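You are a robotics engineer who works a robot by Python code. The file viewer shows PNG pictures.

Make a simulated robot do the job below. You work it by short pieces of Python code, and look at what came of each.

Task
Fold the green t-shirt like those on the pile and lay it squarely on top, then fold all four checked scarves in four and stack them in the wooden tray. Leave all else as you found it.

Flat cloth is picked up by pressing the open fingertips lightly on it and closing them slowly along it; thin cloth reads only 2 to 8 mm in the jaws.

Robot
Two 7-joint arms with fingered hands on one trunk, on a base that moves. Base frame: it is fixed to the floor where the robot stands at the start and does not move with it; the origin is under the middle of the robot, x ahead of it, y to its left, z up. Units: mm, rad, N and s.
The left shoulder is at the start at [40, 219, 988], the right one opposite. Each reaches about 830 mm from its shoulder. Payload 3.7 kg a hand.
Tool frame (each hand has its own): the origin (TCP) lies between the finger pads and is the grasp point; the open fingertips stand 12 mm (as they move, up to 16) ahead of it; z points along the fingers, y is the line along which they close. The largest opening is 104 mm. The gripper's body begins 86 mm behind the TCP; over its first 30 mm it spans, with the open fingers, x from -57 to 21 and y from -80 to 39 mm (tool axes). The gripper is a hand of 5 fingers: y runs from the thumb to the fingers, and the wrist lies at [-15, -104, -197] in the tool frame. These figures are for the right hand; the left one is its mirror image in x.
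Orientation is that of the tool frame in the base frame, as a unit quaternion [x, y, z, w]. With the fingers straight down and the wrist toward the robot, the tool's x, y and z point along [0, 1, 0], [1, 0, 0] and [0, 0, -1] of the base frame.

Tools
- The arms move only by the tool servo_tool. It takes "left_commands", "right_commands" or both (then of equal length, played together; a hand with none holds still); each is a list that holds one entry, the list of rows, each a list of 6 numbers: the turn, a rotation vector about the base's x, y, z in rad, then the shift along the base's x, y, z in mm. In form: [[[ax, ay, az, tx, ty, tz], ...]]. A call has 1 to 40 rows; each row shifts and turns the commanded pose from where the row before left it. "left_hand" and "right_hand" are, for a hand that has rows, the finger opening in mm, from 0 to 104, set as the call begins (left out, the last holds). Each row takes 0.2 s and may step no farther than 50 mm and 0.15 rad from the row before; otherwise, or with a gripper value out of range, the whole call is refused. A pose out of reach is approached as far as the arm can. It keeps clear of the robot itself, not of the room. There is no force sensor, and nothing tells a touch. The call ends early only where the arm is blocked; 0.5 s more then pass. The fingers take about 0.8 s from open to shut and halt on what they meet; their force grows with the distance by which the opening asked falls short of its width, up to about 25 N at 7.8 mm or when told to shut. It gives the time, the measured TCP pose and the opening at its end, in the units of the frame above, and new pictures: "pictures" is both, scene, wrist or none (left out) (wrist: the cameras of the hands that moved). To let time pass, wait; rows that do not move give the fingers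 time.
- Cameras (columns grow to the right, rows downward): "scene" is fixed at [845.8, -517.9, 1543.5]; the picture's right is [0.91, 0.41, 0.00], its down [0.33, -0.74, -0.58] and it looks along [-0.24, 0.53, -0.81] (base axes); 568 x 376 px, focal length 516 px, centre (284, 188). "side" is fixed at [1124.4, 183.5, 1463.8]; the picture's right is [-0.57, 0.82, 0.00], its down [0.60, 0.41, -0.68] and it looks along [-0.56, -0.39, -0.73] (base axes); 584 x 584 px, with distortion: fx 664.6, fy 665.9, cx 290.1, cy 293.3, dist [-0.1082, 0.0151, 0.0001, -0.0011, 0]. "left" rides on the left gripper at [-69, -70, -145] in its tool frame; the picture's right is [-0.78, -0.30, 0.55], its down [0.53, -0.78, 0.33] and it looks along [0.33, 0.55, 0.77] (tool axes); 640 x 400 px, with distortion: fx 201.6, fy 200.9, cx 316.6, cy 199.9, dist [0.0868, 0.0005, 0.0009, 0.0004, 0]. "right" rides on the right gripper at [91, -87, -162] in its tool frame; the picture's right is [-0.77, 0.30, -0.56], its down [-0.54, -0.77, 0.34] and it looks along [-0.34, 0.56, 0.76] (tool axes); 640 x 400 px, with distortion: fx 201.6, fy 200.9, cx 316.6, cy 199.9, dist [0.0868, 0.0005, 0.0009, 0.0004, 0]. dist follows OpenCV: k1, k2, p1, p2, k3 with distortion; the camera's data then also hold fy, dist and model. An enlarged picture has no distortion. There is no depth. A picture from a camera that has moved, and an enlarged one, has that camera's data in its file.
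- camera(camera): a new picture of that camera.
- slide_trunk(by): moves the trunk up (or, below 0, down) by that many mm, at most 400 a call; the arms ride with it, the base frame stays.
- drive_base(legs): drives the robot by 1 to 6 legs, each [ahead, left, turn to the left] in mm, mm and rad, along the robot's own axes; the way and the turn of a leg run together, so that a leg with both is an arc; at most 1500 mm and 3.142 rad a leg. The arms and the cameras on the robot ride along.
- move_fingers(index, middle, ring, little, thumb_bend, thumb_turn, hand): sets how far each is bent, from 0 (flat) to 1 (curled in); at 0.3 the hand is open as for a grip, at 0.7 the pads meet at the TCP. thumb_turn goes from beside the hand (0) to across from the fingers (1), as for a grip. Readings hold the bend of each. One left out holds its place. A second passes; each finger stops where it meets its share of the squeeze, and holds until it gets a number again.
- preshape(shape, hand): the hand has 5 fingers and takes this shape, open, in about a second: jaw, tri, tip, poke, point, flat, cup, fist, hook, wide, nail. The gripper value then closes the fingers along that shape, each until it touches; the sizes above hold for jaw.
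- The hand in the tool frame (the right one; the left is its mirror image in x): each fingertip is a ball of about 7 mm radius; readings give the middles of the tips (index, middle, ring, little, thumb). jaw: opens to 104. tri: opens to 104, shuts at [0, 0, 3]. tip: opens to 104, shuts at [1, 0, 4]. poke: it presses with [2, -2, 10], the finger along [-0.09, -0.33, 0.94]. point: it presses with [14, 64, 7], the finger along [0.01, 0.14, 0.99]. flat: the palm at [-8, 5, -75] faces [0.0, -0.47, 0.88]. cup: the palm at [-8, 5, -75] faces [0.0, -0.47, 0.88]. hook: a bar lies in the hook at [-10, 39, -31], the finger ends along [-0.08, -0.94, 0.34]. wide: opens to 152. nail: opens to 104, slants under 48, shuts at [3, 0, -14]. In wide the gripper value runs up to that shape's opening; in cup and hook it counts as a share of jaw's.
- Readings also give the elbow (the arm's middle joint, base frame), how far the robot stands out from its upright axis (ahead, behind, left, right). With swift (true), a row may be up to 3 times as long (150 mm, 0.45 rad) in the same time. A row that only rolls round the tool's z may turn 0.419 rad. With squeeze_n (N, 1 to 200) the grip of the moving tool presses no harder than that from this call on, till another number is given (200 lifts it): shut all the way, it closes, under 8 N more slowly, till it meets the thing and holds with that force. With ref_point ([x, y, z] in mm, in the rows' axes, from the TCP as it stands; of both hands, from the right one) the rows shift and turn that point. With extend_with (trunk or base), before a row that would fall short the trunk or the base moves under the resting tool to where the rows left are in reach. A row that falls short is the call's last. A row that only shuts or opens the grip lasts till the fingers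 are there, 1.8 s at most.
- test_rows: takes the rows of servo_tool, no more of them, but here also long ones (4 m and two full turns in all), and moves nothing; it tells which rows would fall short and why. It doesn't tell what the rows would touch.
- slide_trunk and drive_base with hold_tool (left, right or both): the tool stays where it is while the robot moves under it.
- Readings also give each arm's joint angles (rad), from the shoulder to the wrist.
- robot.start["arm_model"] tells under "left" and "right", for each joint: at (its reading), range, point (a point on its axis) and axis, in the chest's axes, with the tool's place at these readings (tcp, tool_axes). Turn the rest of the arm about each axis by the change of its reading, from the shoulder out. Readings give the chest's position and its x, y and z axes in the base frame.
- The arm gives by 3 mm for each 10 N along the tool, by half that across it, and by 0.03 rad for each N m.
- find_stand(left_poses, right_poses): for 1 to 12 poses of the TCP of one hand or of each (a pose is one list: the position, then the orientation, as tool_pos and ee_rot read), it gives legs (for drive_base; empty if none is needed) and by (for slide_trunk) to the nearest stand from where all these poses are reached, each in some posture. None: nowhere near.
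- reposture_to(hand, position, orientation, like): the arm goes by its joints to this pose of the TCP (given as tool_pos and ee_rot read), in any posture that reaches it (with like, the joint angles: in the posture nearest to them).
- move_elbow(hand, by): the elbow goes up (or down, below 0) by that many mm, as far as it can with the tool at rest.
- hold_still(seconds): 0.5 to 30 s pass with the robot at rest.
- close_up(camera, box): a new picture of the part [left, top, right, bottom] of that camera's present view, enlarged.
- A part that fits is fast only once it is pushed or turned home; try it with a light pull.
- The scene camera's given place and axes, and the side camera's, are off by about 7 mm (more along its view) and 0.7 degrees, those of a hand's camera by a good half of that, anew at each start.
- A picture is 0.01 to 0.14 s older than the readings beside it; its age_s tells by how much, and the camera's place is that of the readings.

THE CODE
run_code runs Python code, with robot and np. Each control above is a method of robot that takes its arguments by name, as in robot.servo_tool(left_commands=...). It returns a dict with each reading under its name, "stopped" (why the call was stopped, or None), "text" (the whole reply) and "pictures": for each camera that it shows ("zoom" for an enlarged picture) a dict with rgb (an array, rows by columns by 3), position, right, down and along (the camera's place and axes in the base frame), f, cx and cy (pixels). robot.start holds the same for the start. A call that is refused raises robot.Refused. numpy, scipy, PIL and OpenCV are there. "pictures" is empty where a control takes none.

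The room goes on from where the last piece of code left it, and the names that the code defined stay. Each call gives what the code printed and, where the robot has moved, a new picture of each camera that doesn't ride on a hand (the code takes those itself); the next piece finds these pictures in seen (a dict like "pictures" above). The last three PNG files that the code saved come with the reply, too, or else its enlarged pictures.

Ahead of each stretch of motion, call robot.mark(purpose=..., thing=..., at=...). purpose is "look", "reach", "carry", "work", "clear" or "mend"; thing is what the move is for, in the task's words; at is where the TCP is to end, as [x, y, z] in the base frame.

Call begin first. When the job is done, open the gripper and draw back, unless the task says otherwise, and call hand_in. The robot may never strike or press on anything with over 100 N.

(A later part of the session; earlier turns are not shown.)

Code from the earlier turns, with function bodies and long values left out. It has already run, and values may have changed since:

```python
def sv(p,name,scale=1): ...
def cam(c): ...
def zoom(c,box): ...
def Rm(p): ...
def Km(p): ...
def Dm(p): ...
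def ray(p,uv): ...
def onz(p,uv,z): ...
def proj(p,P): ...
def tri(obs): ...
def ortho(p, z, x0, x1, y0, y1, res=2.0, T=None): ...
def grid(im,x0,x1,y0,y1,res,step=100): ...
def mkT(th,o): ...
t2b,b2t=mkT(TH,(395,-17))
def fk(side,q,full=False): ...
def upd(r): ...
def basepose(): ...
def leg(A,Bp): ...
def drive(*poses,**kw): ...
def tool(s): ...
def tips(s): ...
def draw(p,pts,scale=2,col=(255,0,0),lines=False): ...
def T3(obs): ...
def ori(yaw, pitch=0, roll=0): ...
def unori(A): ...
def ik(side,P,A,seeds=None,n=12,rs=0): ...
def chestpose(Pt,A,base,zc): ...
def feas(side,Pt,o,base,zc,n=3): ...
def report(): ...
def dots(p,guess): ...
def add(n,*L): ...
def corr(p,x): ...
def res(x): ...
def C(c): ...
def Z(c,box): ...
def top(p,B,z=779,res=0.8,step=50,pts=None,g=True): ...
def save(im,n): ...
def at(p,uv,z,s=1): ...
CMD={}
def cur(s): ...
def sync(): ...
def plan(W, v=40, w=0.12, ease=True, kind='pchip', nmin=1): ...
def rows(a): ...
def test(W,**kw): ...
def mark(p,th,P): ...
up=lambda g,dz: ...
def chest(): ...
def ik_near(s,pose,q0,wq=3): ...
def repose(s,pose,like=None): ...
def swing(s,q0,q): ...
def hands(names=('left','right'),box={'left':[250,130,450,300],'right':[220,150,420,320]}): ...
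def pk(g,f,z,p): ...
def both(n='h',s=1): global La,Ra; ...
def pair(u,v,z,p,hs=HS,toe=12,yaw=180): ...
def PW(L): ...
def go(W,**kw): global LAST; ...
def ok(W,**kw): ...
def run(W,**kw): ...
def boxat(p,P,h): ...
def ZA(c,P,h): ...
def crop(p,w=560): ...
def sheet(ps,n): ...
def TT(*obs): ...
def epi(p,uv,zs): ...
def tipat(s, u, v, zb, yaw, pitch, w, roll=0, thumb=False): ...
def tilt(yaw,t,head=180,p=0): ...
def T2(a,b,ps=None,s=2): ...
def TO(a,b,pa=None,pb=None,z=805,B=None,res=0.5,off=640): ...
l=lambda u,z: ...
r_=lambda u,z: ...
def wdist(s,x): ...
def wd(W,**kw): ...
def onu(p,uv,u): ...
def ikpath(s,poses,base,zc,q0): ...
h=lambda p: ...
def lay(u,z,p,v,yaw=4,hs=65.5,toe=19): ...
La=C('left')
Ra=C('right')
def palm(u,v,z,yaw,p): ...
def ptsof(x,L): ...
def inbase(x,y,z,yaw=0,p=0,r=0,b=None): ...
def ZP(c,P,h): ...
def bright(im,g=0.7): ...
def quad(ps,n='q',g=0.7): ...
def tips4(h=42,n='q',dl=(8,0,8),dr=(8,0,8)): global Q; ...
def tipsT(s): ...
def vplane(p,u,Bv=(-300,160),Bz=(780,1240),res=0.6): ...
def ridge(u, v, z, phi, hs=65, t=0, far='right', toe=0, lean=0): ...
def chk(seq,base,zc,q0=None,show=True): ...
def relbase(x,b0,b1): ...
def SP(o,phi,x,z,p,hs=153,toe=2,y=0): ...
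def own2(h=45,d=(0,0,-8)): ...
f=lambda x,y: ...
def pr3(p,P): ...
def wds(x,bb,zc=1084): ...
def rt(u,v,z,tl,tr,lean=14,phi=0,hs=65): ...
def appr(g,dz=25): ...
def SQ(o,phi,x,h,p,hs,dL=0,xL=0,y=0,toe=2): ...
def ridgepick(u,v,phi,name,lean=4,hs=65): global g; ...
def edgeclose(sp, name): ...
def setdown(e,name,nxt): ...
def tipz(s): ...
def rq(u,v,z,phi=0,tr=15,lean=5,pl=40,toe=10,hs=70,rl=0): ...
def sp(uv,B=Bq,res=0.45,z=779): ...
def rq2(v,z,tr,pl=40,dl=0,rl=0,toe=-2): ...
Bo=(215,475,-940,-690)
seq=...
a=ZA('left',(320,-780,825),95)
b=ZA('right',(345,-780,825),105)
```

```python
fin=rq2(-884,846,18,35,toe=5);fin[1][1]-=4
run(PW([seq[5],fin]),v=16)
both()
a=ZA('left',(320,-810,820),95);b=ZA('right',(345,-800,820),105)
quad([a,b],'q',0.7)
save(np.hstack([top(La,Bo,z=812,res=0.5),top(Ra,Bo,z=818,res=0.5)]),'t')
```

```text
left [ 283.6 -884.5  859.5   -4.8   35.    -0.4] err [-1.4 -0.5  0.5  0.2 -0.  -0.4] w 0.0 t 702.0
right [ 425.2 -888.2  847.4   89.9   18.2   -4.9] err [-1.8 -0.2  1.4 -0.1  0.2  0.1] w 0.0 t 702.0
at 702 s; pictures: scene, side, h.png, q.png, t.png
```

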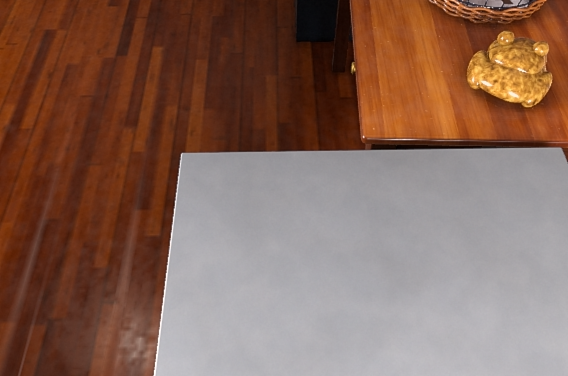

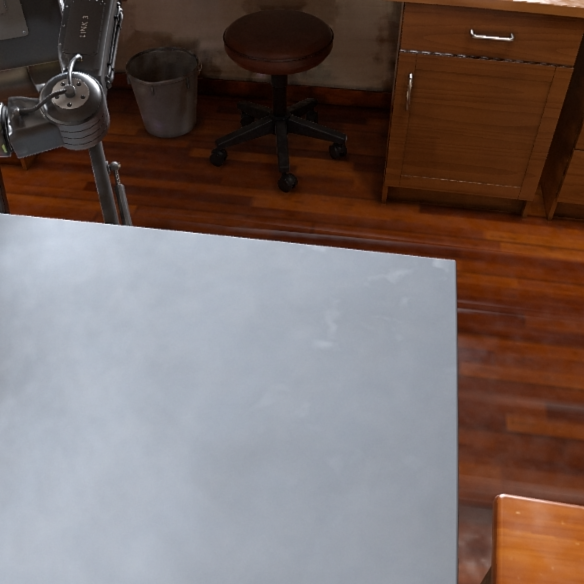

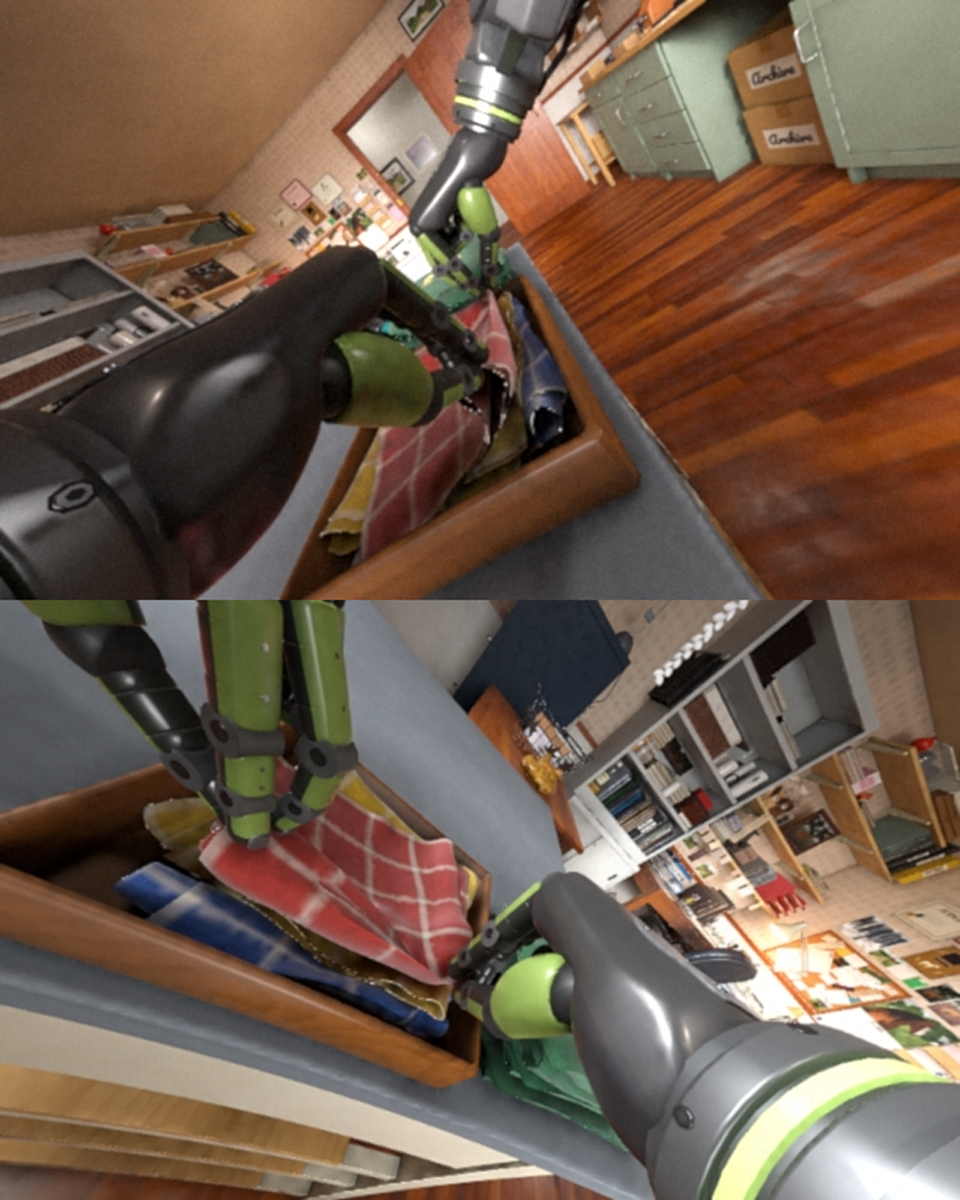

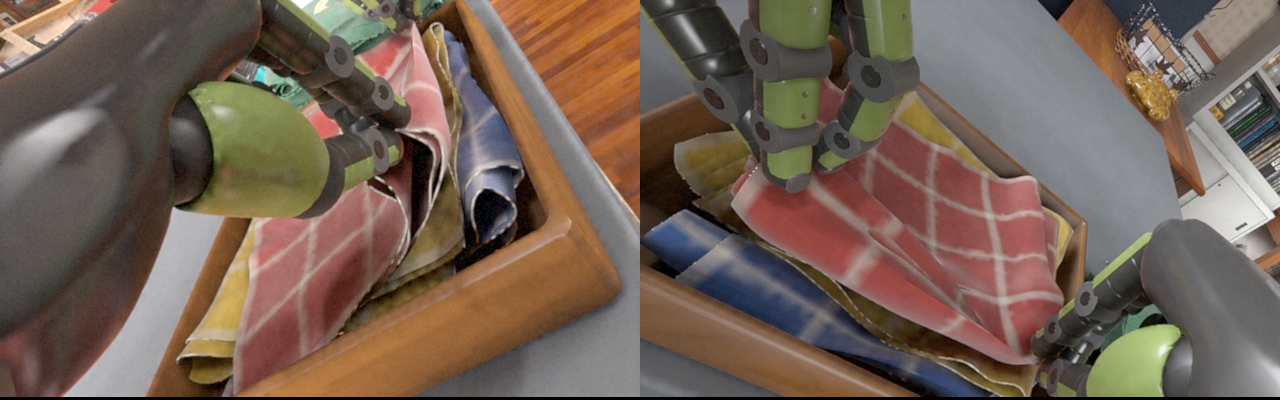

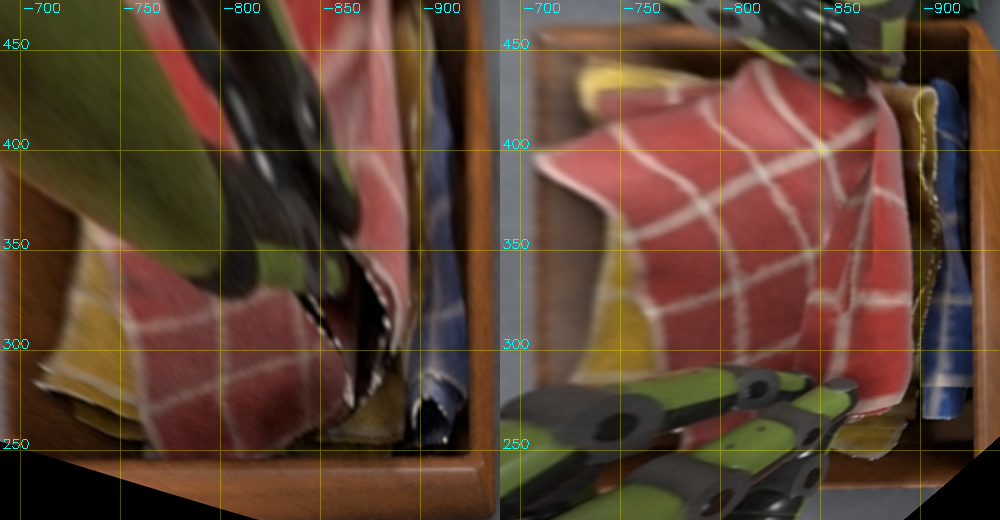

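```python
l1=CMD['left'].copy();l1[1]=-866;l1[2]=842;l1[0]+=3
run({'left':[l1]},v=10)
both()
a=ZA('left',(320,-810,820),95);b=ZA('right',(345,-800,820),105)
quad([a,b],'q',0.7)
save(np.hstack([top(La,Bo,z=812,res=0.5),top(Ra,Bo,z=818,res=0.5)]),'t')
```

```text
left [ 287.4 -866.   842.3   -4.6   35.    -0.4] err [-0.6 -0.   0.3  0.4 -0.  -0.4] w 0.0 t 702.9
at 703 s; pictures: scene, side, h.png, q.png, t.png
```

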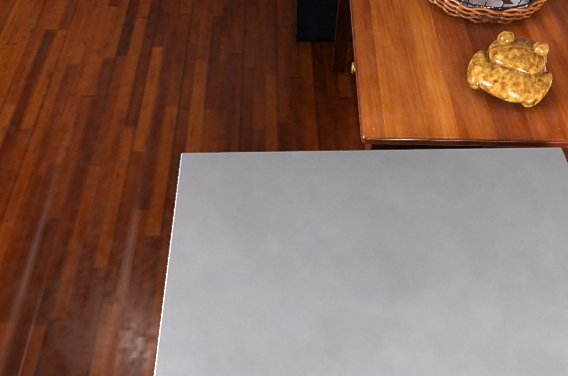

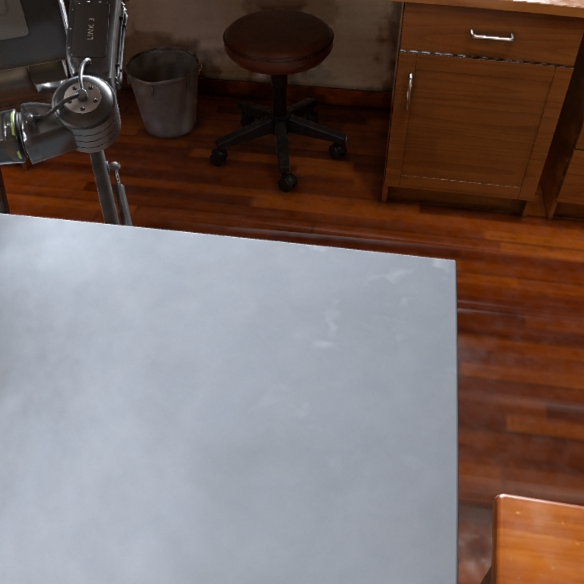

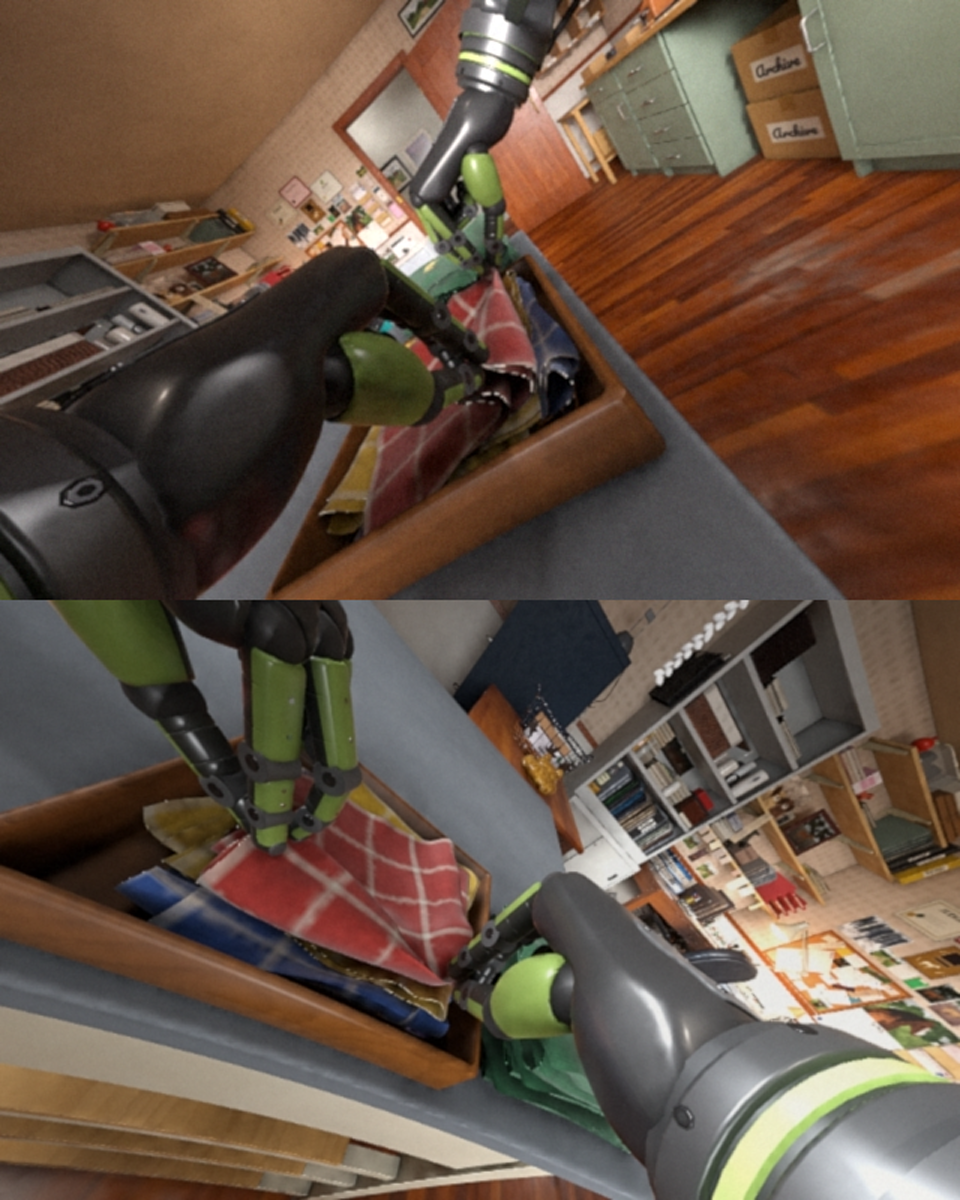

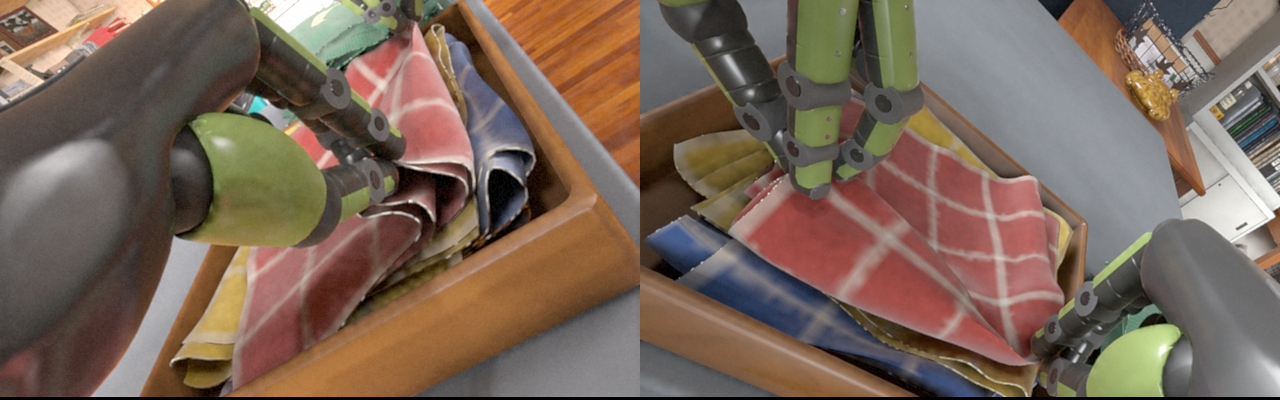

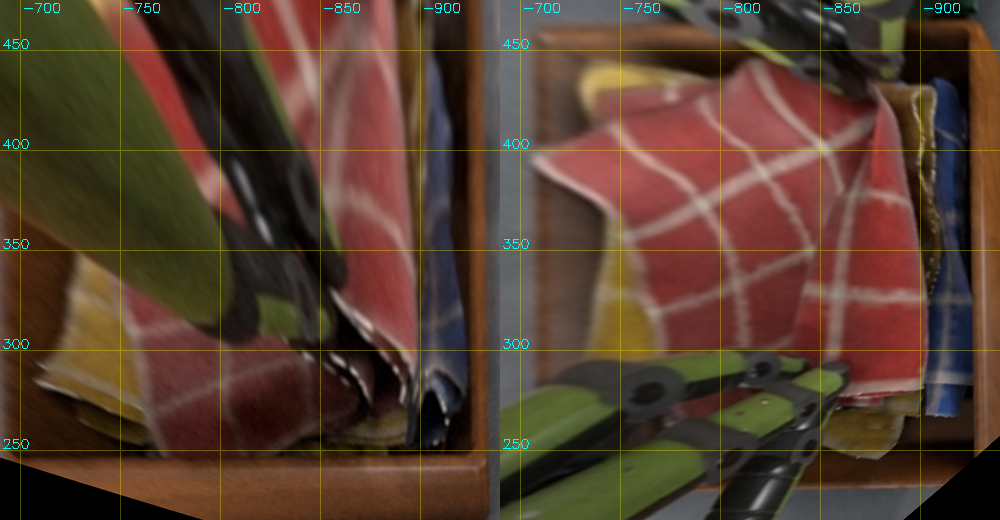

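```python
l0,r0=CMD['left'].copy(),CMD['right'].copy()
mark('mend','red checked scarf',(370,-748,860))
run({'left':[l0+[-5,0,4,0,0,0]]},grip=26,hold=1,v=8,ease=False)
run({'left':[l0+[-26,0,22,0,-3,0],np.array([262,-815,895,-8,28,0.]),np.array([300,-745,905,-10,26,0.])]},v=20)
both()
a=ZA('left',(345,-800,820),85);b=ZA('right',(345,-800,820),105)
quad([a,b],'q',0.7)
save(np.hstack([top(La,Bo,z=818,res=0.5),top(Ra,Bo,z=818,res=0.5)]),'t')
```

```text
left [ 282.3 -865.6  846.1   -4.8   35.    -0.4] err [-0.7  0.4  0.1  0.2 -0.  -0.4] w 24.8 t 703.9
left [ 299.2 -744.4  906.   -10.    26.     0.1] err [-0.8  0.6  1.  -0.  -0.   0.1] w 27.5 t 706.5
at 707 s; pictures: scene, side, h.png, q.png, t.png
```

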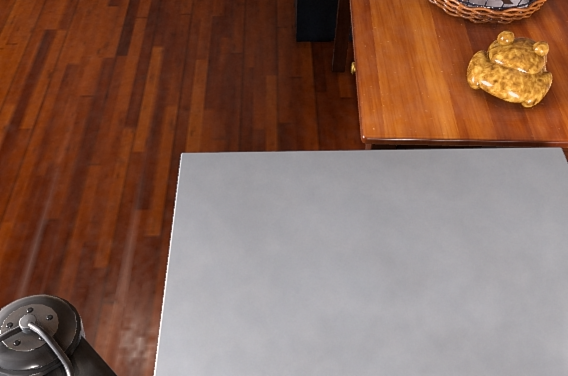

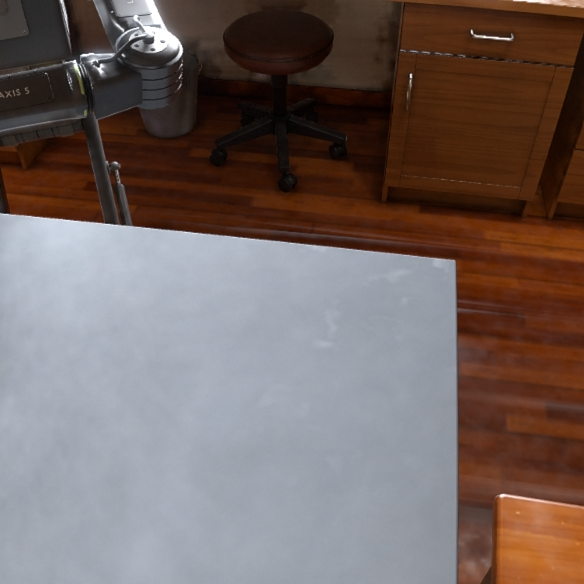

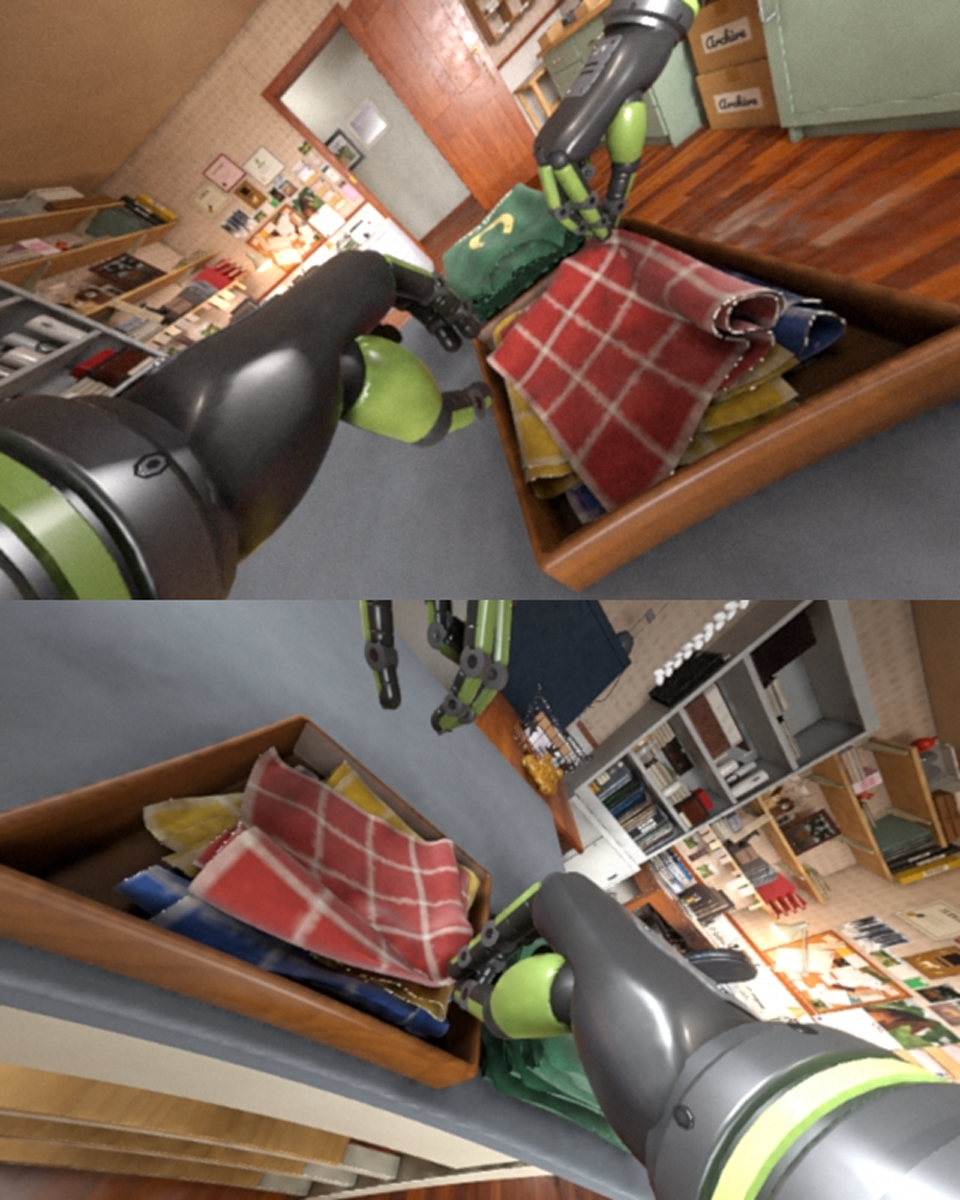

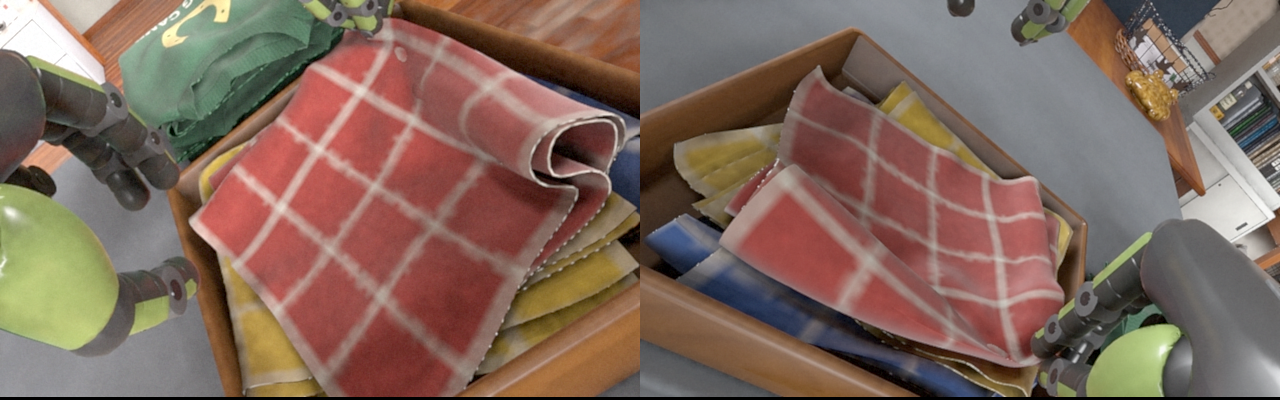

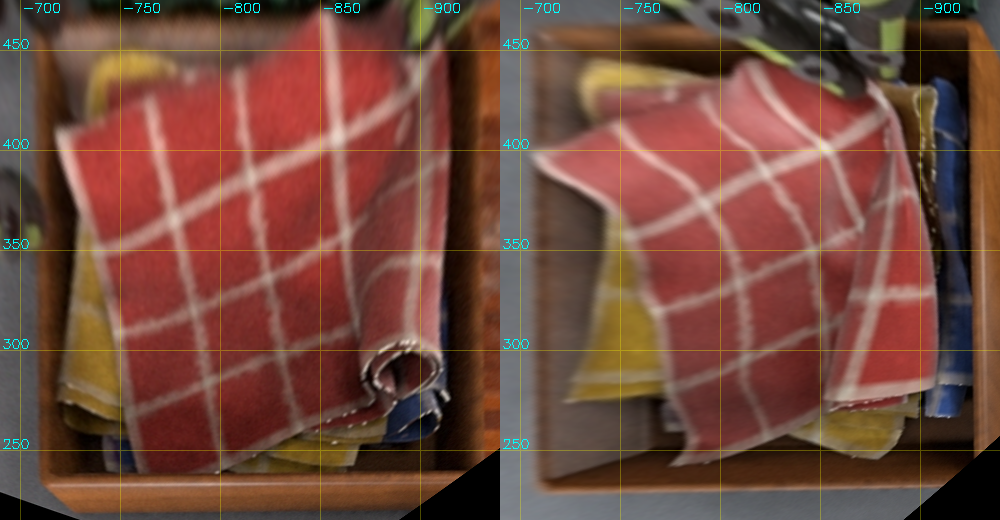

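```python
print('top far corner',TT((a,(191,220)),(b,(392,178))))
print('k1 far',TT((a,(237,165)),(b,(402,215))))
print('k2 far',TT((a,(278,122)),(b,(407,258))))
print('k3 far',TT((a,(312,65)),(b,(422,300))))
print('k1 j3',TT((a,(278,208)),(b,(354,220))))
print('k0 j3',TT((a,(242,262)),(b,(345,178))))
print('k1 j1',TT((a,(382,297)),(b,(232,155))))
print('low far',TT((a,(212,178)),(b,(406,210))))
print('near corner',b2t(onz(b,np.array((178,66.)),805)).round(1),b2t(onz(b,np.array((178,66.)),812)).round(1))
c=ZA('left',(400,-745,828),30);d=ZA('right',(400,-745,828),42)
quad([c,d],'q',0.7)
```

```text
top far corner (array([ 391.2, -726. ,  827.9]), [1.8, 1.8])
k1 far (array([ 405.1, -769.6,  831.7]), [0.2, 0.2])
k2 far (array([ 417.5, -807. ,  830.2]), [0.2, 0.2])
k3 far (array([ 426.8, -846.9,  841.9]), [0.2, 0.2])
k1 j3 (array([ 381.7, -773.2,  803.6]), [0.1, 0.1])
k0 j3 (array([ 361.3, -737.7,  805. ]), [0.1, 0.1])
k1 j1 (array([ 293.7, -792.9,  801.9]), [0.5, 0.5])
low far (array([ 411.5, -751. ,  828.6]), [2.6, 2.6])
near corner [[ 236.2 -757.3  805. ]] [[ 239.7 -767.4  812. ]]
at 707 s; pictures: q.png
```

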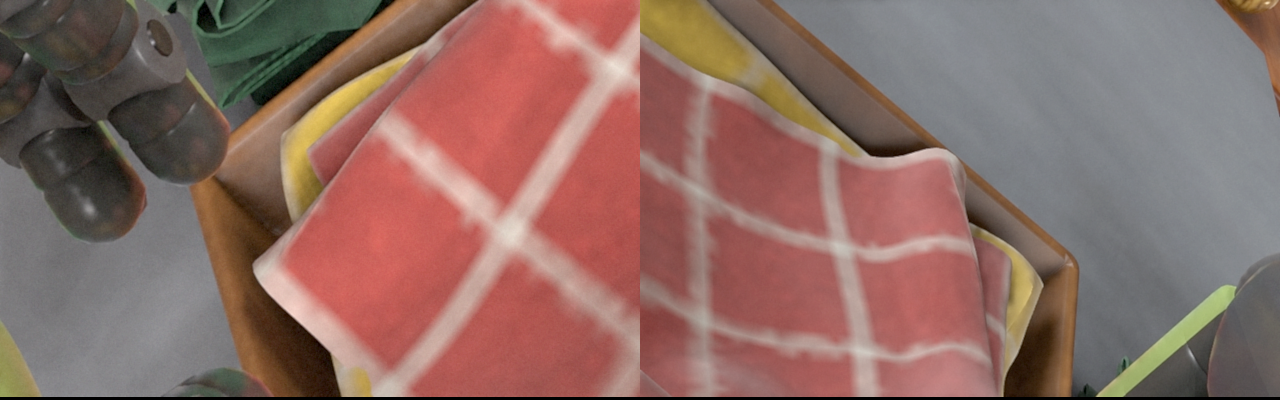

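```python
gq=np.array([393,-744,825,5,22,0.])
mark('mend','red checked scarf',gq)
run({'left':[gq+[-8,0,40,-4,2,0],gq]},grip=22,v=18)
c=ZA('left',(396,-744,822),34);d=ZA('right',(396,-744,822),42)
quad([c,d],'q',0.7)
```

```text
left [ 392.5 -744.1  825.6    5.    22.    -0.1] err [-0.5 -0.1  0.6 -0.   0.  -0.1] w 22.5 t 708.8
at 709 s; pictures: scene, side, q.png
```

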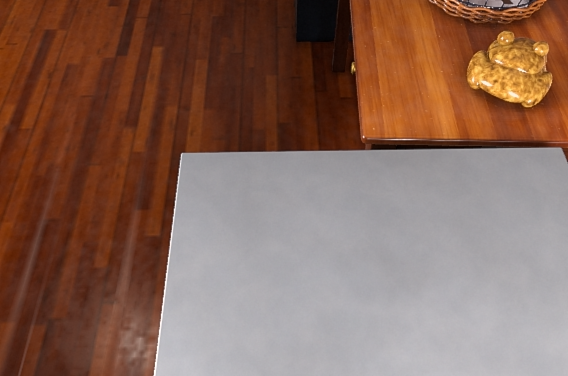

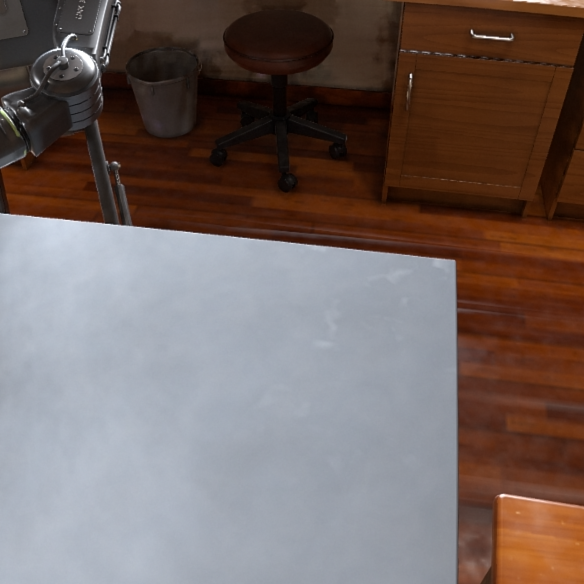

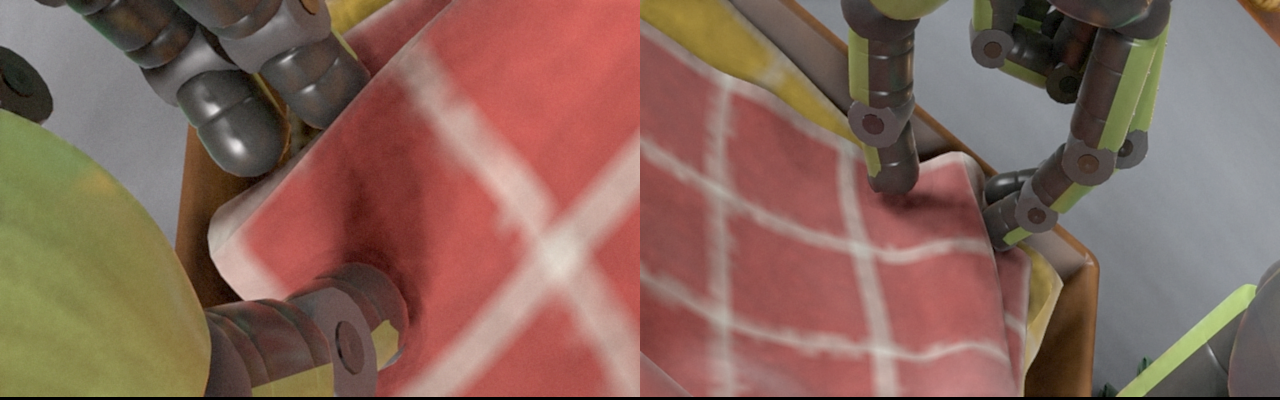

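```python
run({'left':[gq]},grip=0,sq=6,hold=3)
c0=ZA('left',(396,-744,822),34);d0=ZA('right',(396,-744,822),42)
run({'left':[gq+[6,1,10,-2,0,0],gq+[27,4,14,-8,0,0]]},v=8)
both()
a=ZA('left',(345,-800,820),110);b=ZA('right',(345,-800,820),105)
quad([c0,d0,a,b],'q',0.7)
save(np.hstack([top(La,Bo,z=812,res=0.5),top(Ra,Bo,z=812,res=0.5)]),'t')
```

```text
left [ 392.3 -744.4  825.3    5.    22.    -0.1] err [-0.7 -0.4  0.3 -0.   0.  -0.1] w 0.0 t 710.7
left [ 419.6 -739.9  839.5   -2.7   22.2   -0. ] err [-0.4  0.1  0.5  0.3  0.2 -0. ] w 0.0 t 712.6
at 713 s; pictures: scene, side, h.png, q.png, t.png
```

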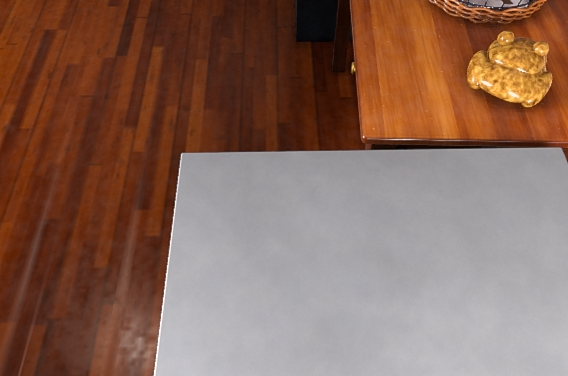

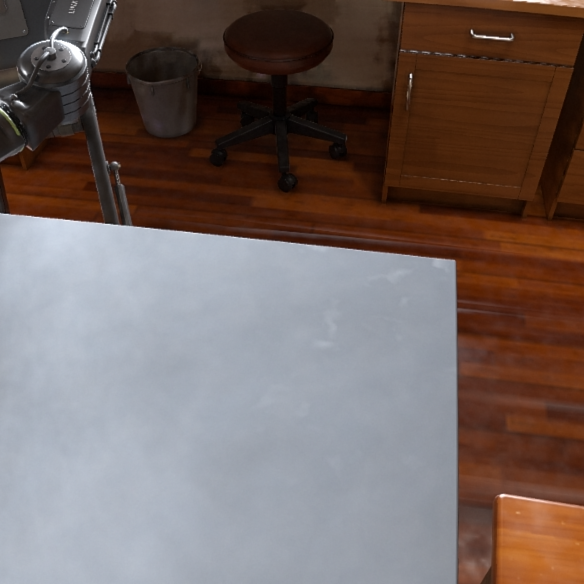

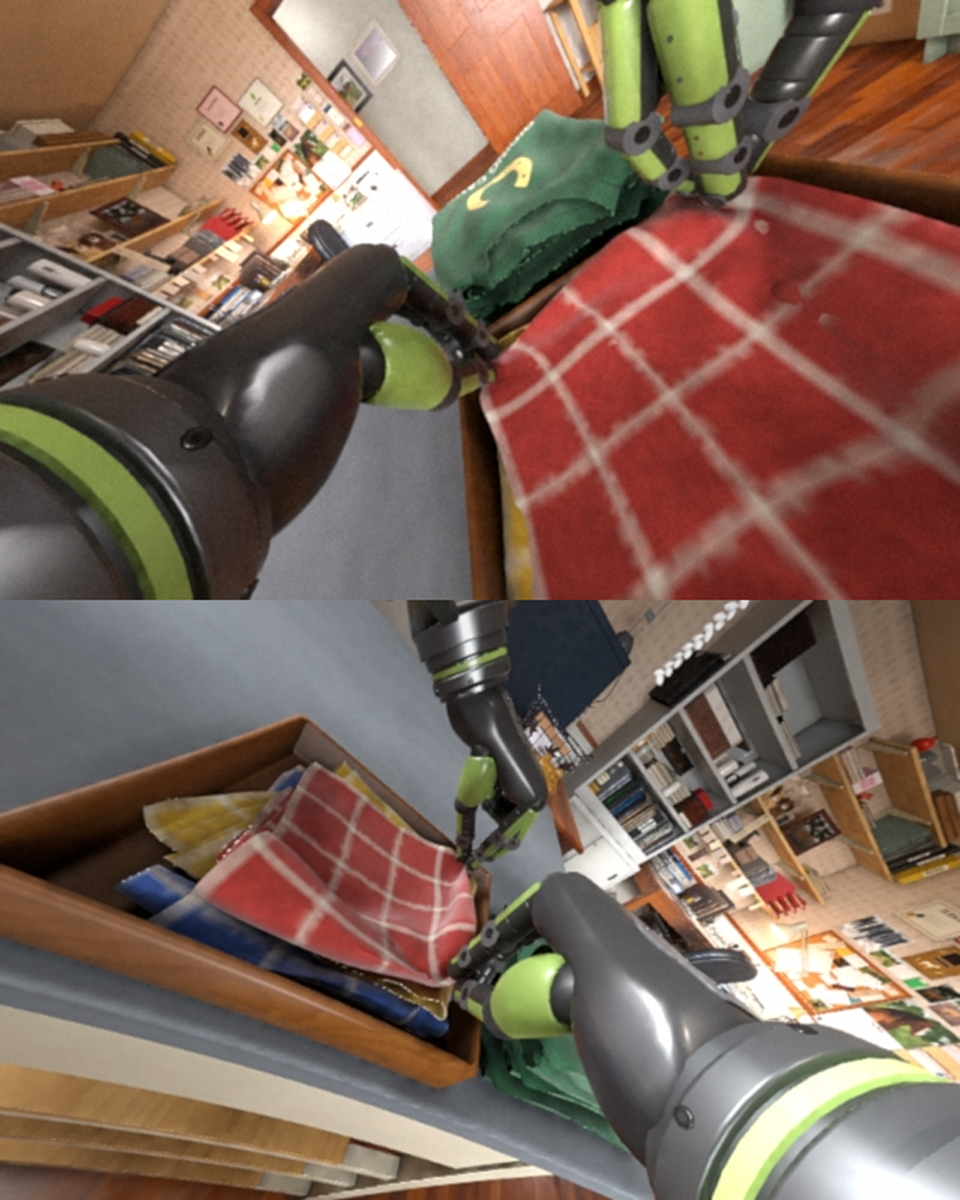

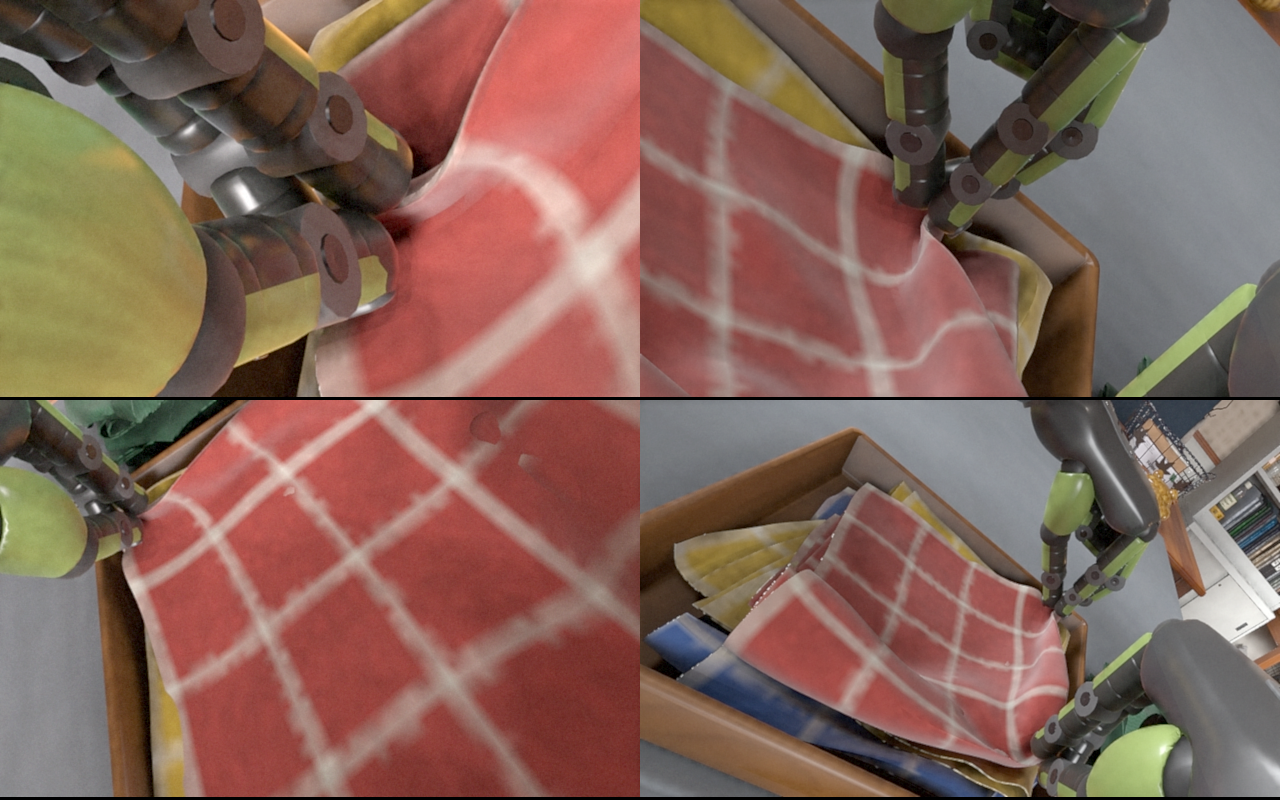

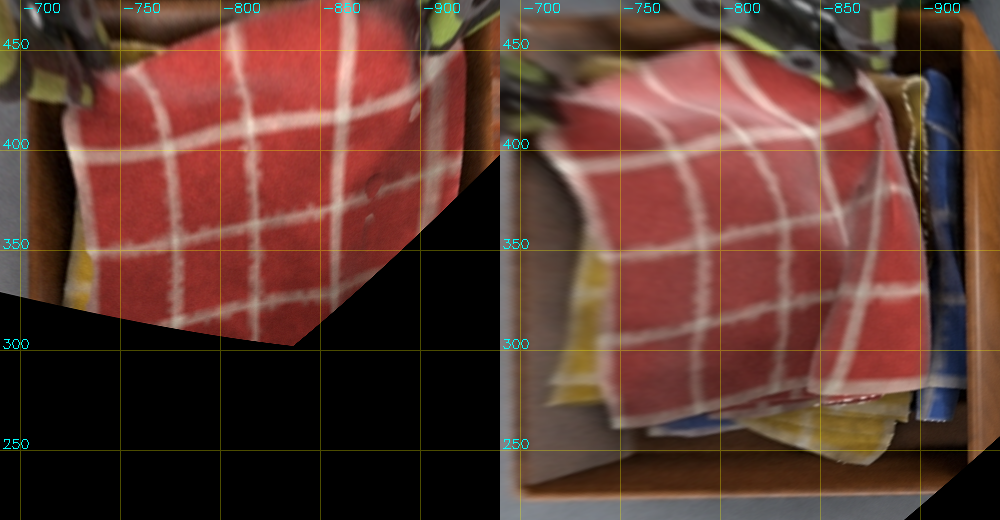

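```python
g3=gq+[35,3,12,-10,0,0]
run({'left':[g3]},v=7)
mark('clear','red checked scarf',(280,-740,930))
run({'left':[g3+[2,0,5,0,0,0]]},grip=16,hold=1,v=7,ease=False)
run({'left':[g3+[-2,0,36,0,0,0],np.array([290,-735,925,-18,20,2.])]},v=22)
both()
a=ZA('left',(345,-810,820),80);b=ZA('right',(345,-800,820),105)
quad([a,b],'q',0.7)
save(np.hstack([top(La,Bo,z=812,res=0.5),top(Ra,Bo,z=812,res=0.5)]),'t')
```

```text
left [ 427.7 -740.3  837.2   -5.    22.3    0.1] err [-0.3  0.7  0.2  0.   0.3  0.1] w 0.0 t 713.6
left [ 429.  -740.8  841.5   -5.1   22.3   -0.1] err [-1.   0.2 -0.5 -0.1  0.3 -0.1] w 13.7 t 714.5
left [ 289.1 -734.2  925.   -17.8   20.3    1.9] err [-0.9  0.8  0.   0.2  0.3 -0.1] w 16.0 t 717.6
at 718 s; pictures: scene, side, h.png, q.png, t.png
```

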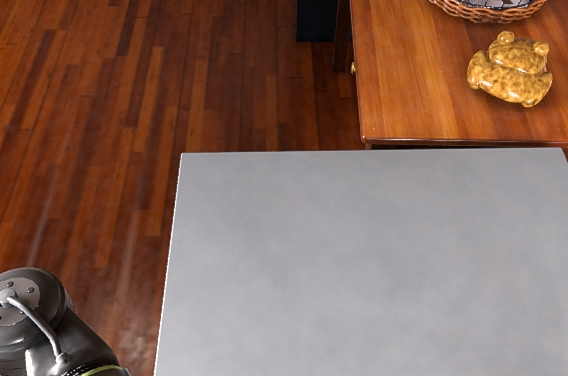

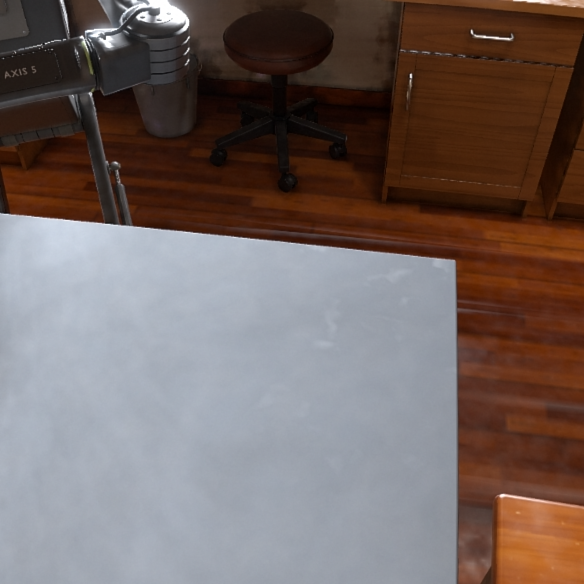

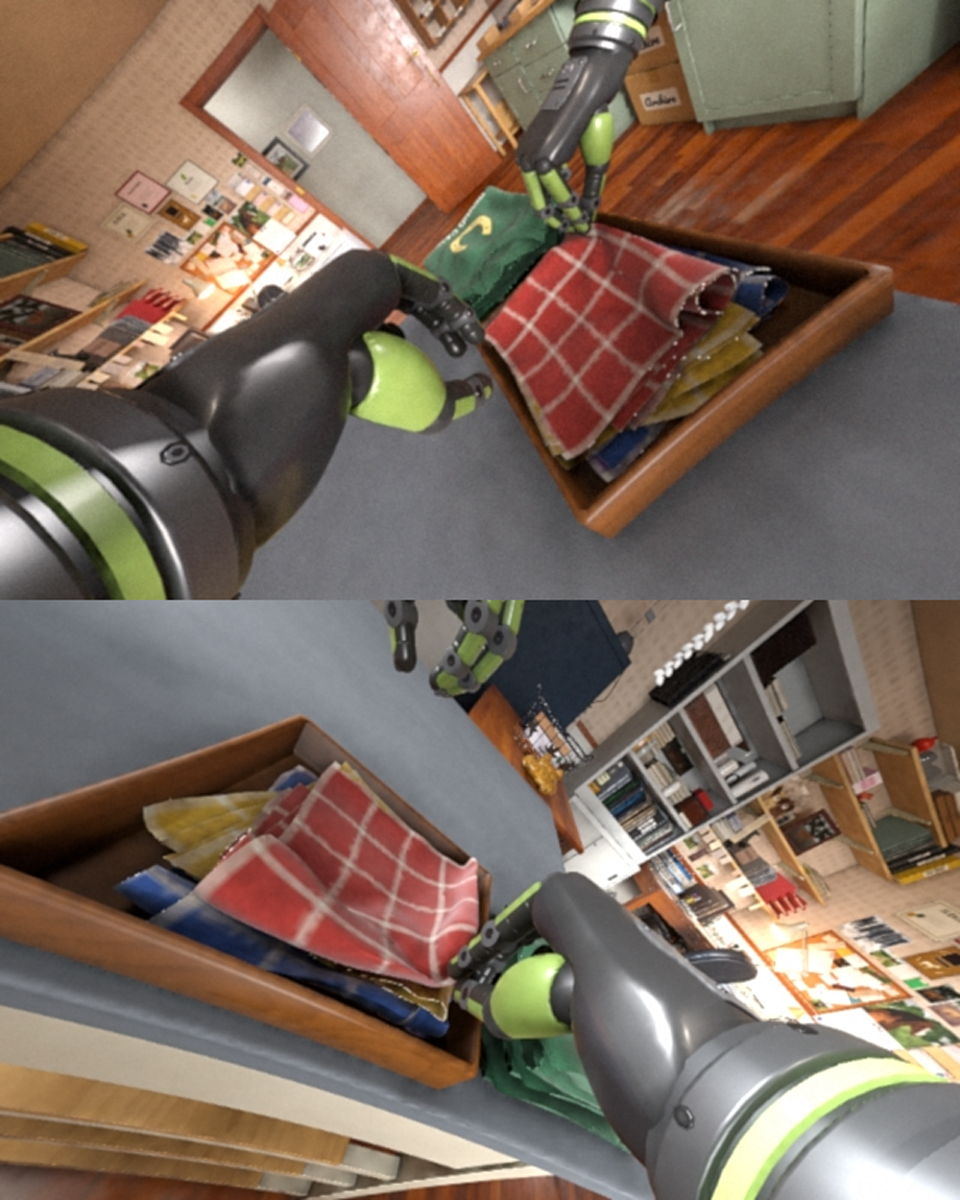

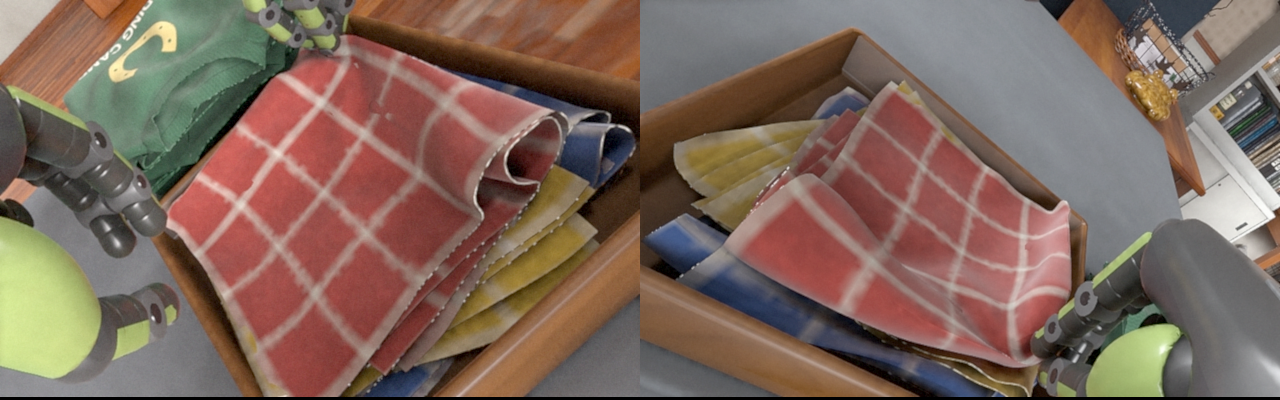

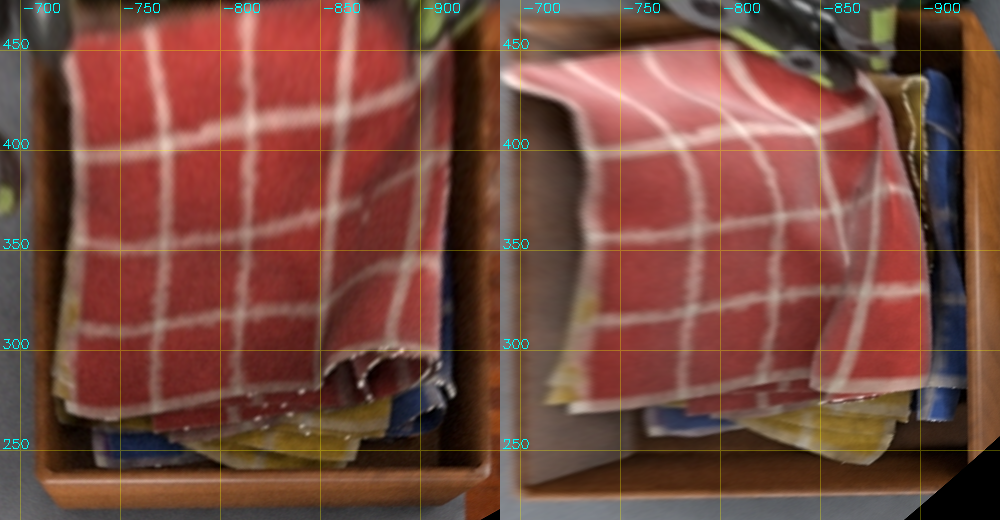

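```python
c=ZA('left',(272,-765,808),36);d=ZA('right',(272,-765,808),40);e_=ZA('left',(275,-865,818),34);g=ZA('left',(420,-745,830),30)
quad([c,d,e_,g],'q',0.6)
```

```text
at 718 s; pictures: q.png
```

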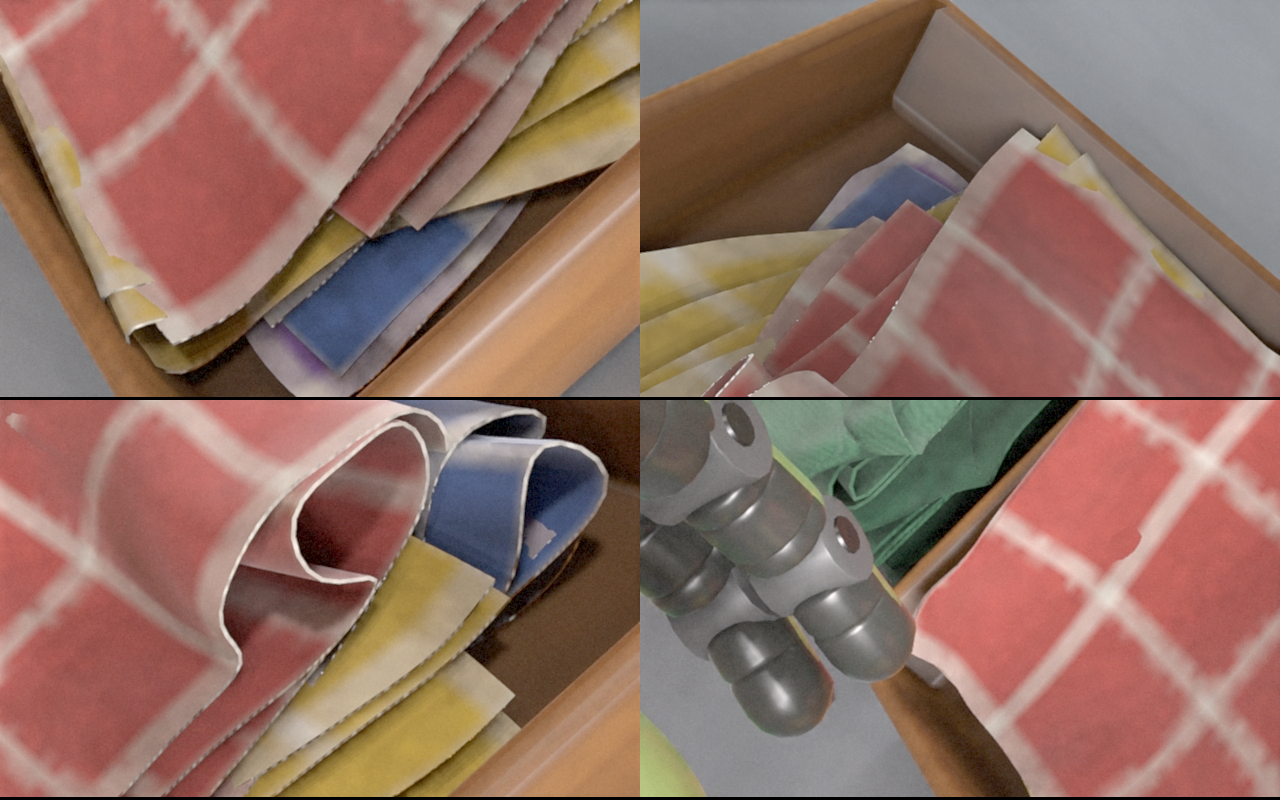

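```python
h_=ZA('right',(278,-875,825),40)
print('k4 end',TT((e_,(290,78)),(b,(153,183))))
def onU(p,uv,u):
    o_=b2t(np.array(p['position']));q=b2t(onz(p,np.array(uv,float),700))[0];t=(u-o_[0])/(q[0]-o_[0]);return (o_+t*(q-o_)).round(1)
for n,uv in [('outer top',(350,35)),('outer right',(428,60)),('outer left',(222,215)),('inner left',(297,120)),('inner top',(350,55)),('inner S nose',(375,180)),('inner low',(325,178)),('bottom',(395,150))]:
    print(n,onU(e_,uv,281))
print('A',TT((c,(178,343)),(d,(383,128))),'C',TT((c,(370,237)),(d,(268,200))),'D',TT((c,(417,230)),(d,(232,217))))
quad([e_,h_],'q',0.6)
```

```text
k4 end (array([ 286.2, -876.5,  833.7]), [0.4, 0.4])
outer top [ 281.  -885.4  839.1]
outer right [ 281.  -896.9  818. ]
outer left [ 281.  -850.2  826.1]
inner left [ 281.  -870.4  831.6]
inner top [ 281.  -884.   834.9]
inner S nose [ 281.  -878.7  801.1]
inner low [ 281.  -870.2  812.7]
bottom [ 281.  -884.6  804. ]
A (array([ 268.8, -724. ,  811.1]), [0.2, 0.2]) C (array([ 264.2, -766.8,  800. ]), [0.4, 0.4]) D (array([ 261.4, -774.5,  795.2]), [0.6, 0.6])
at 718 s; pictures: q.png
```

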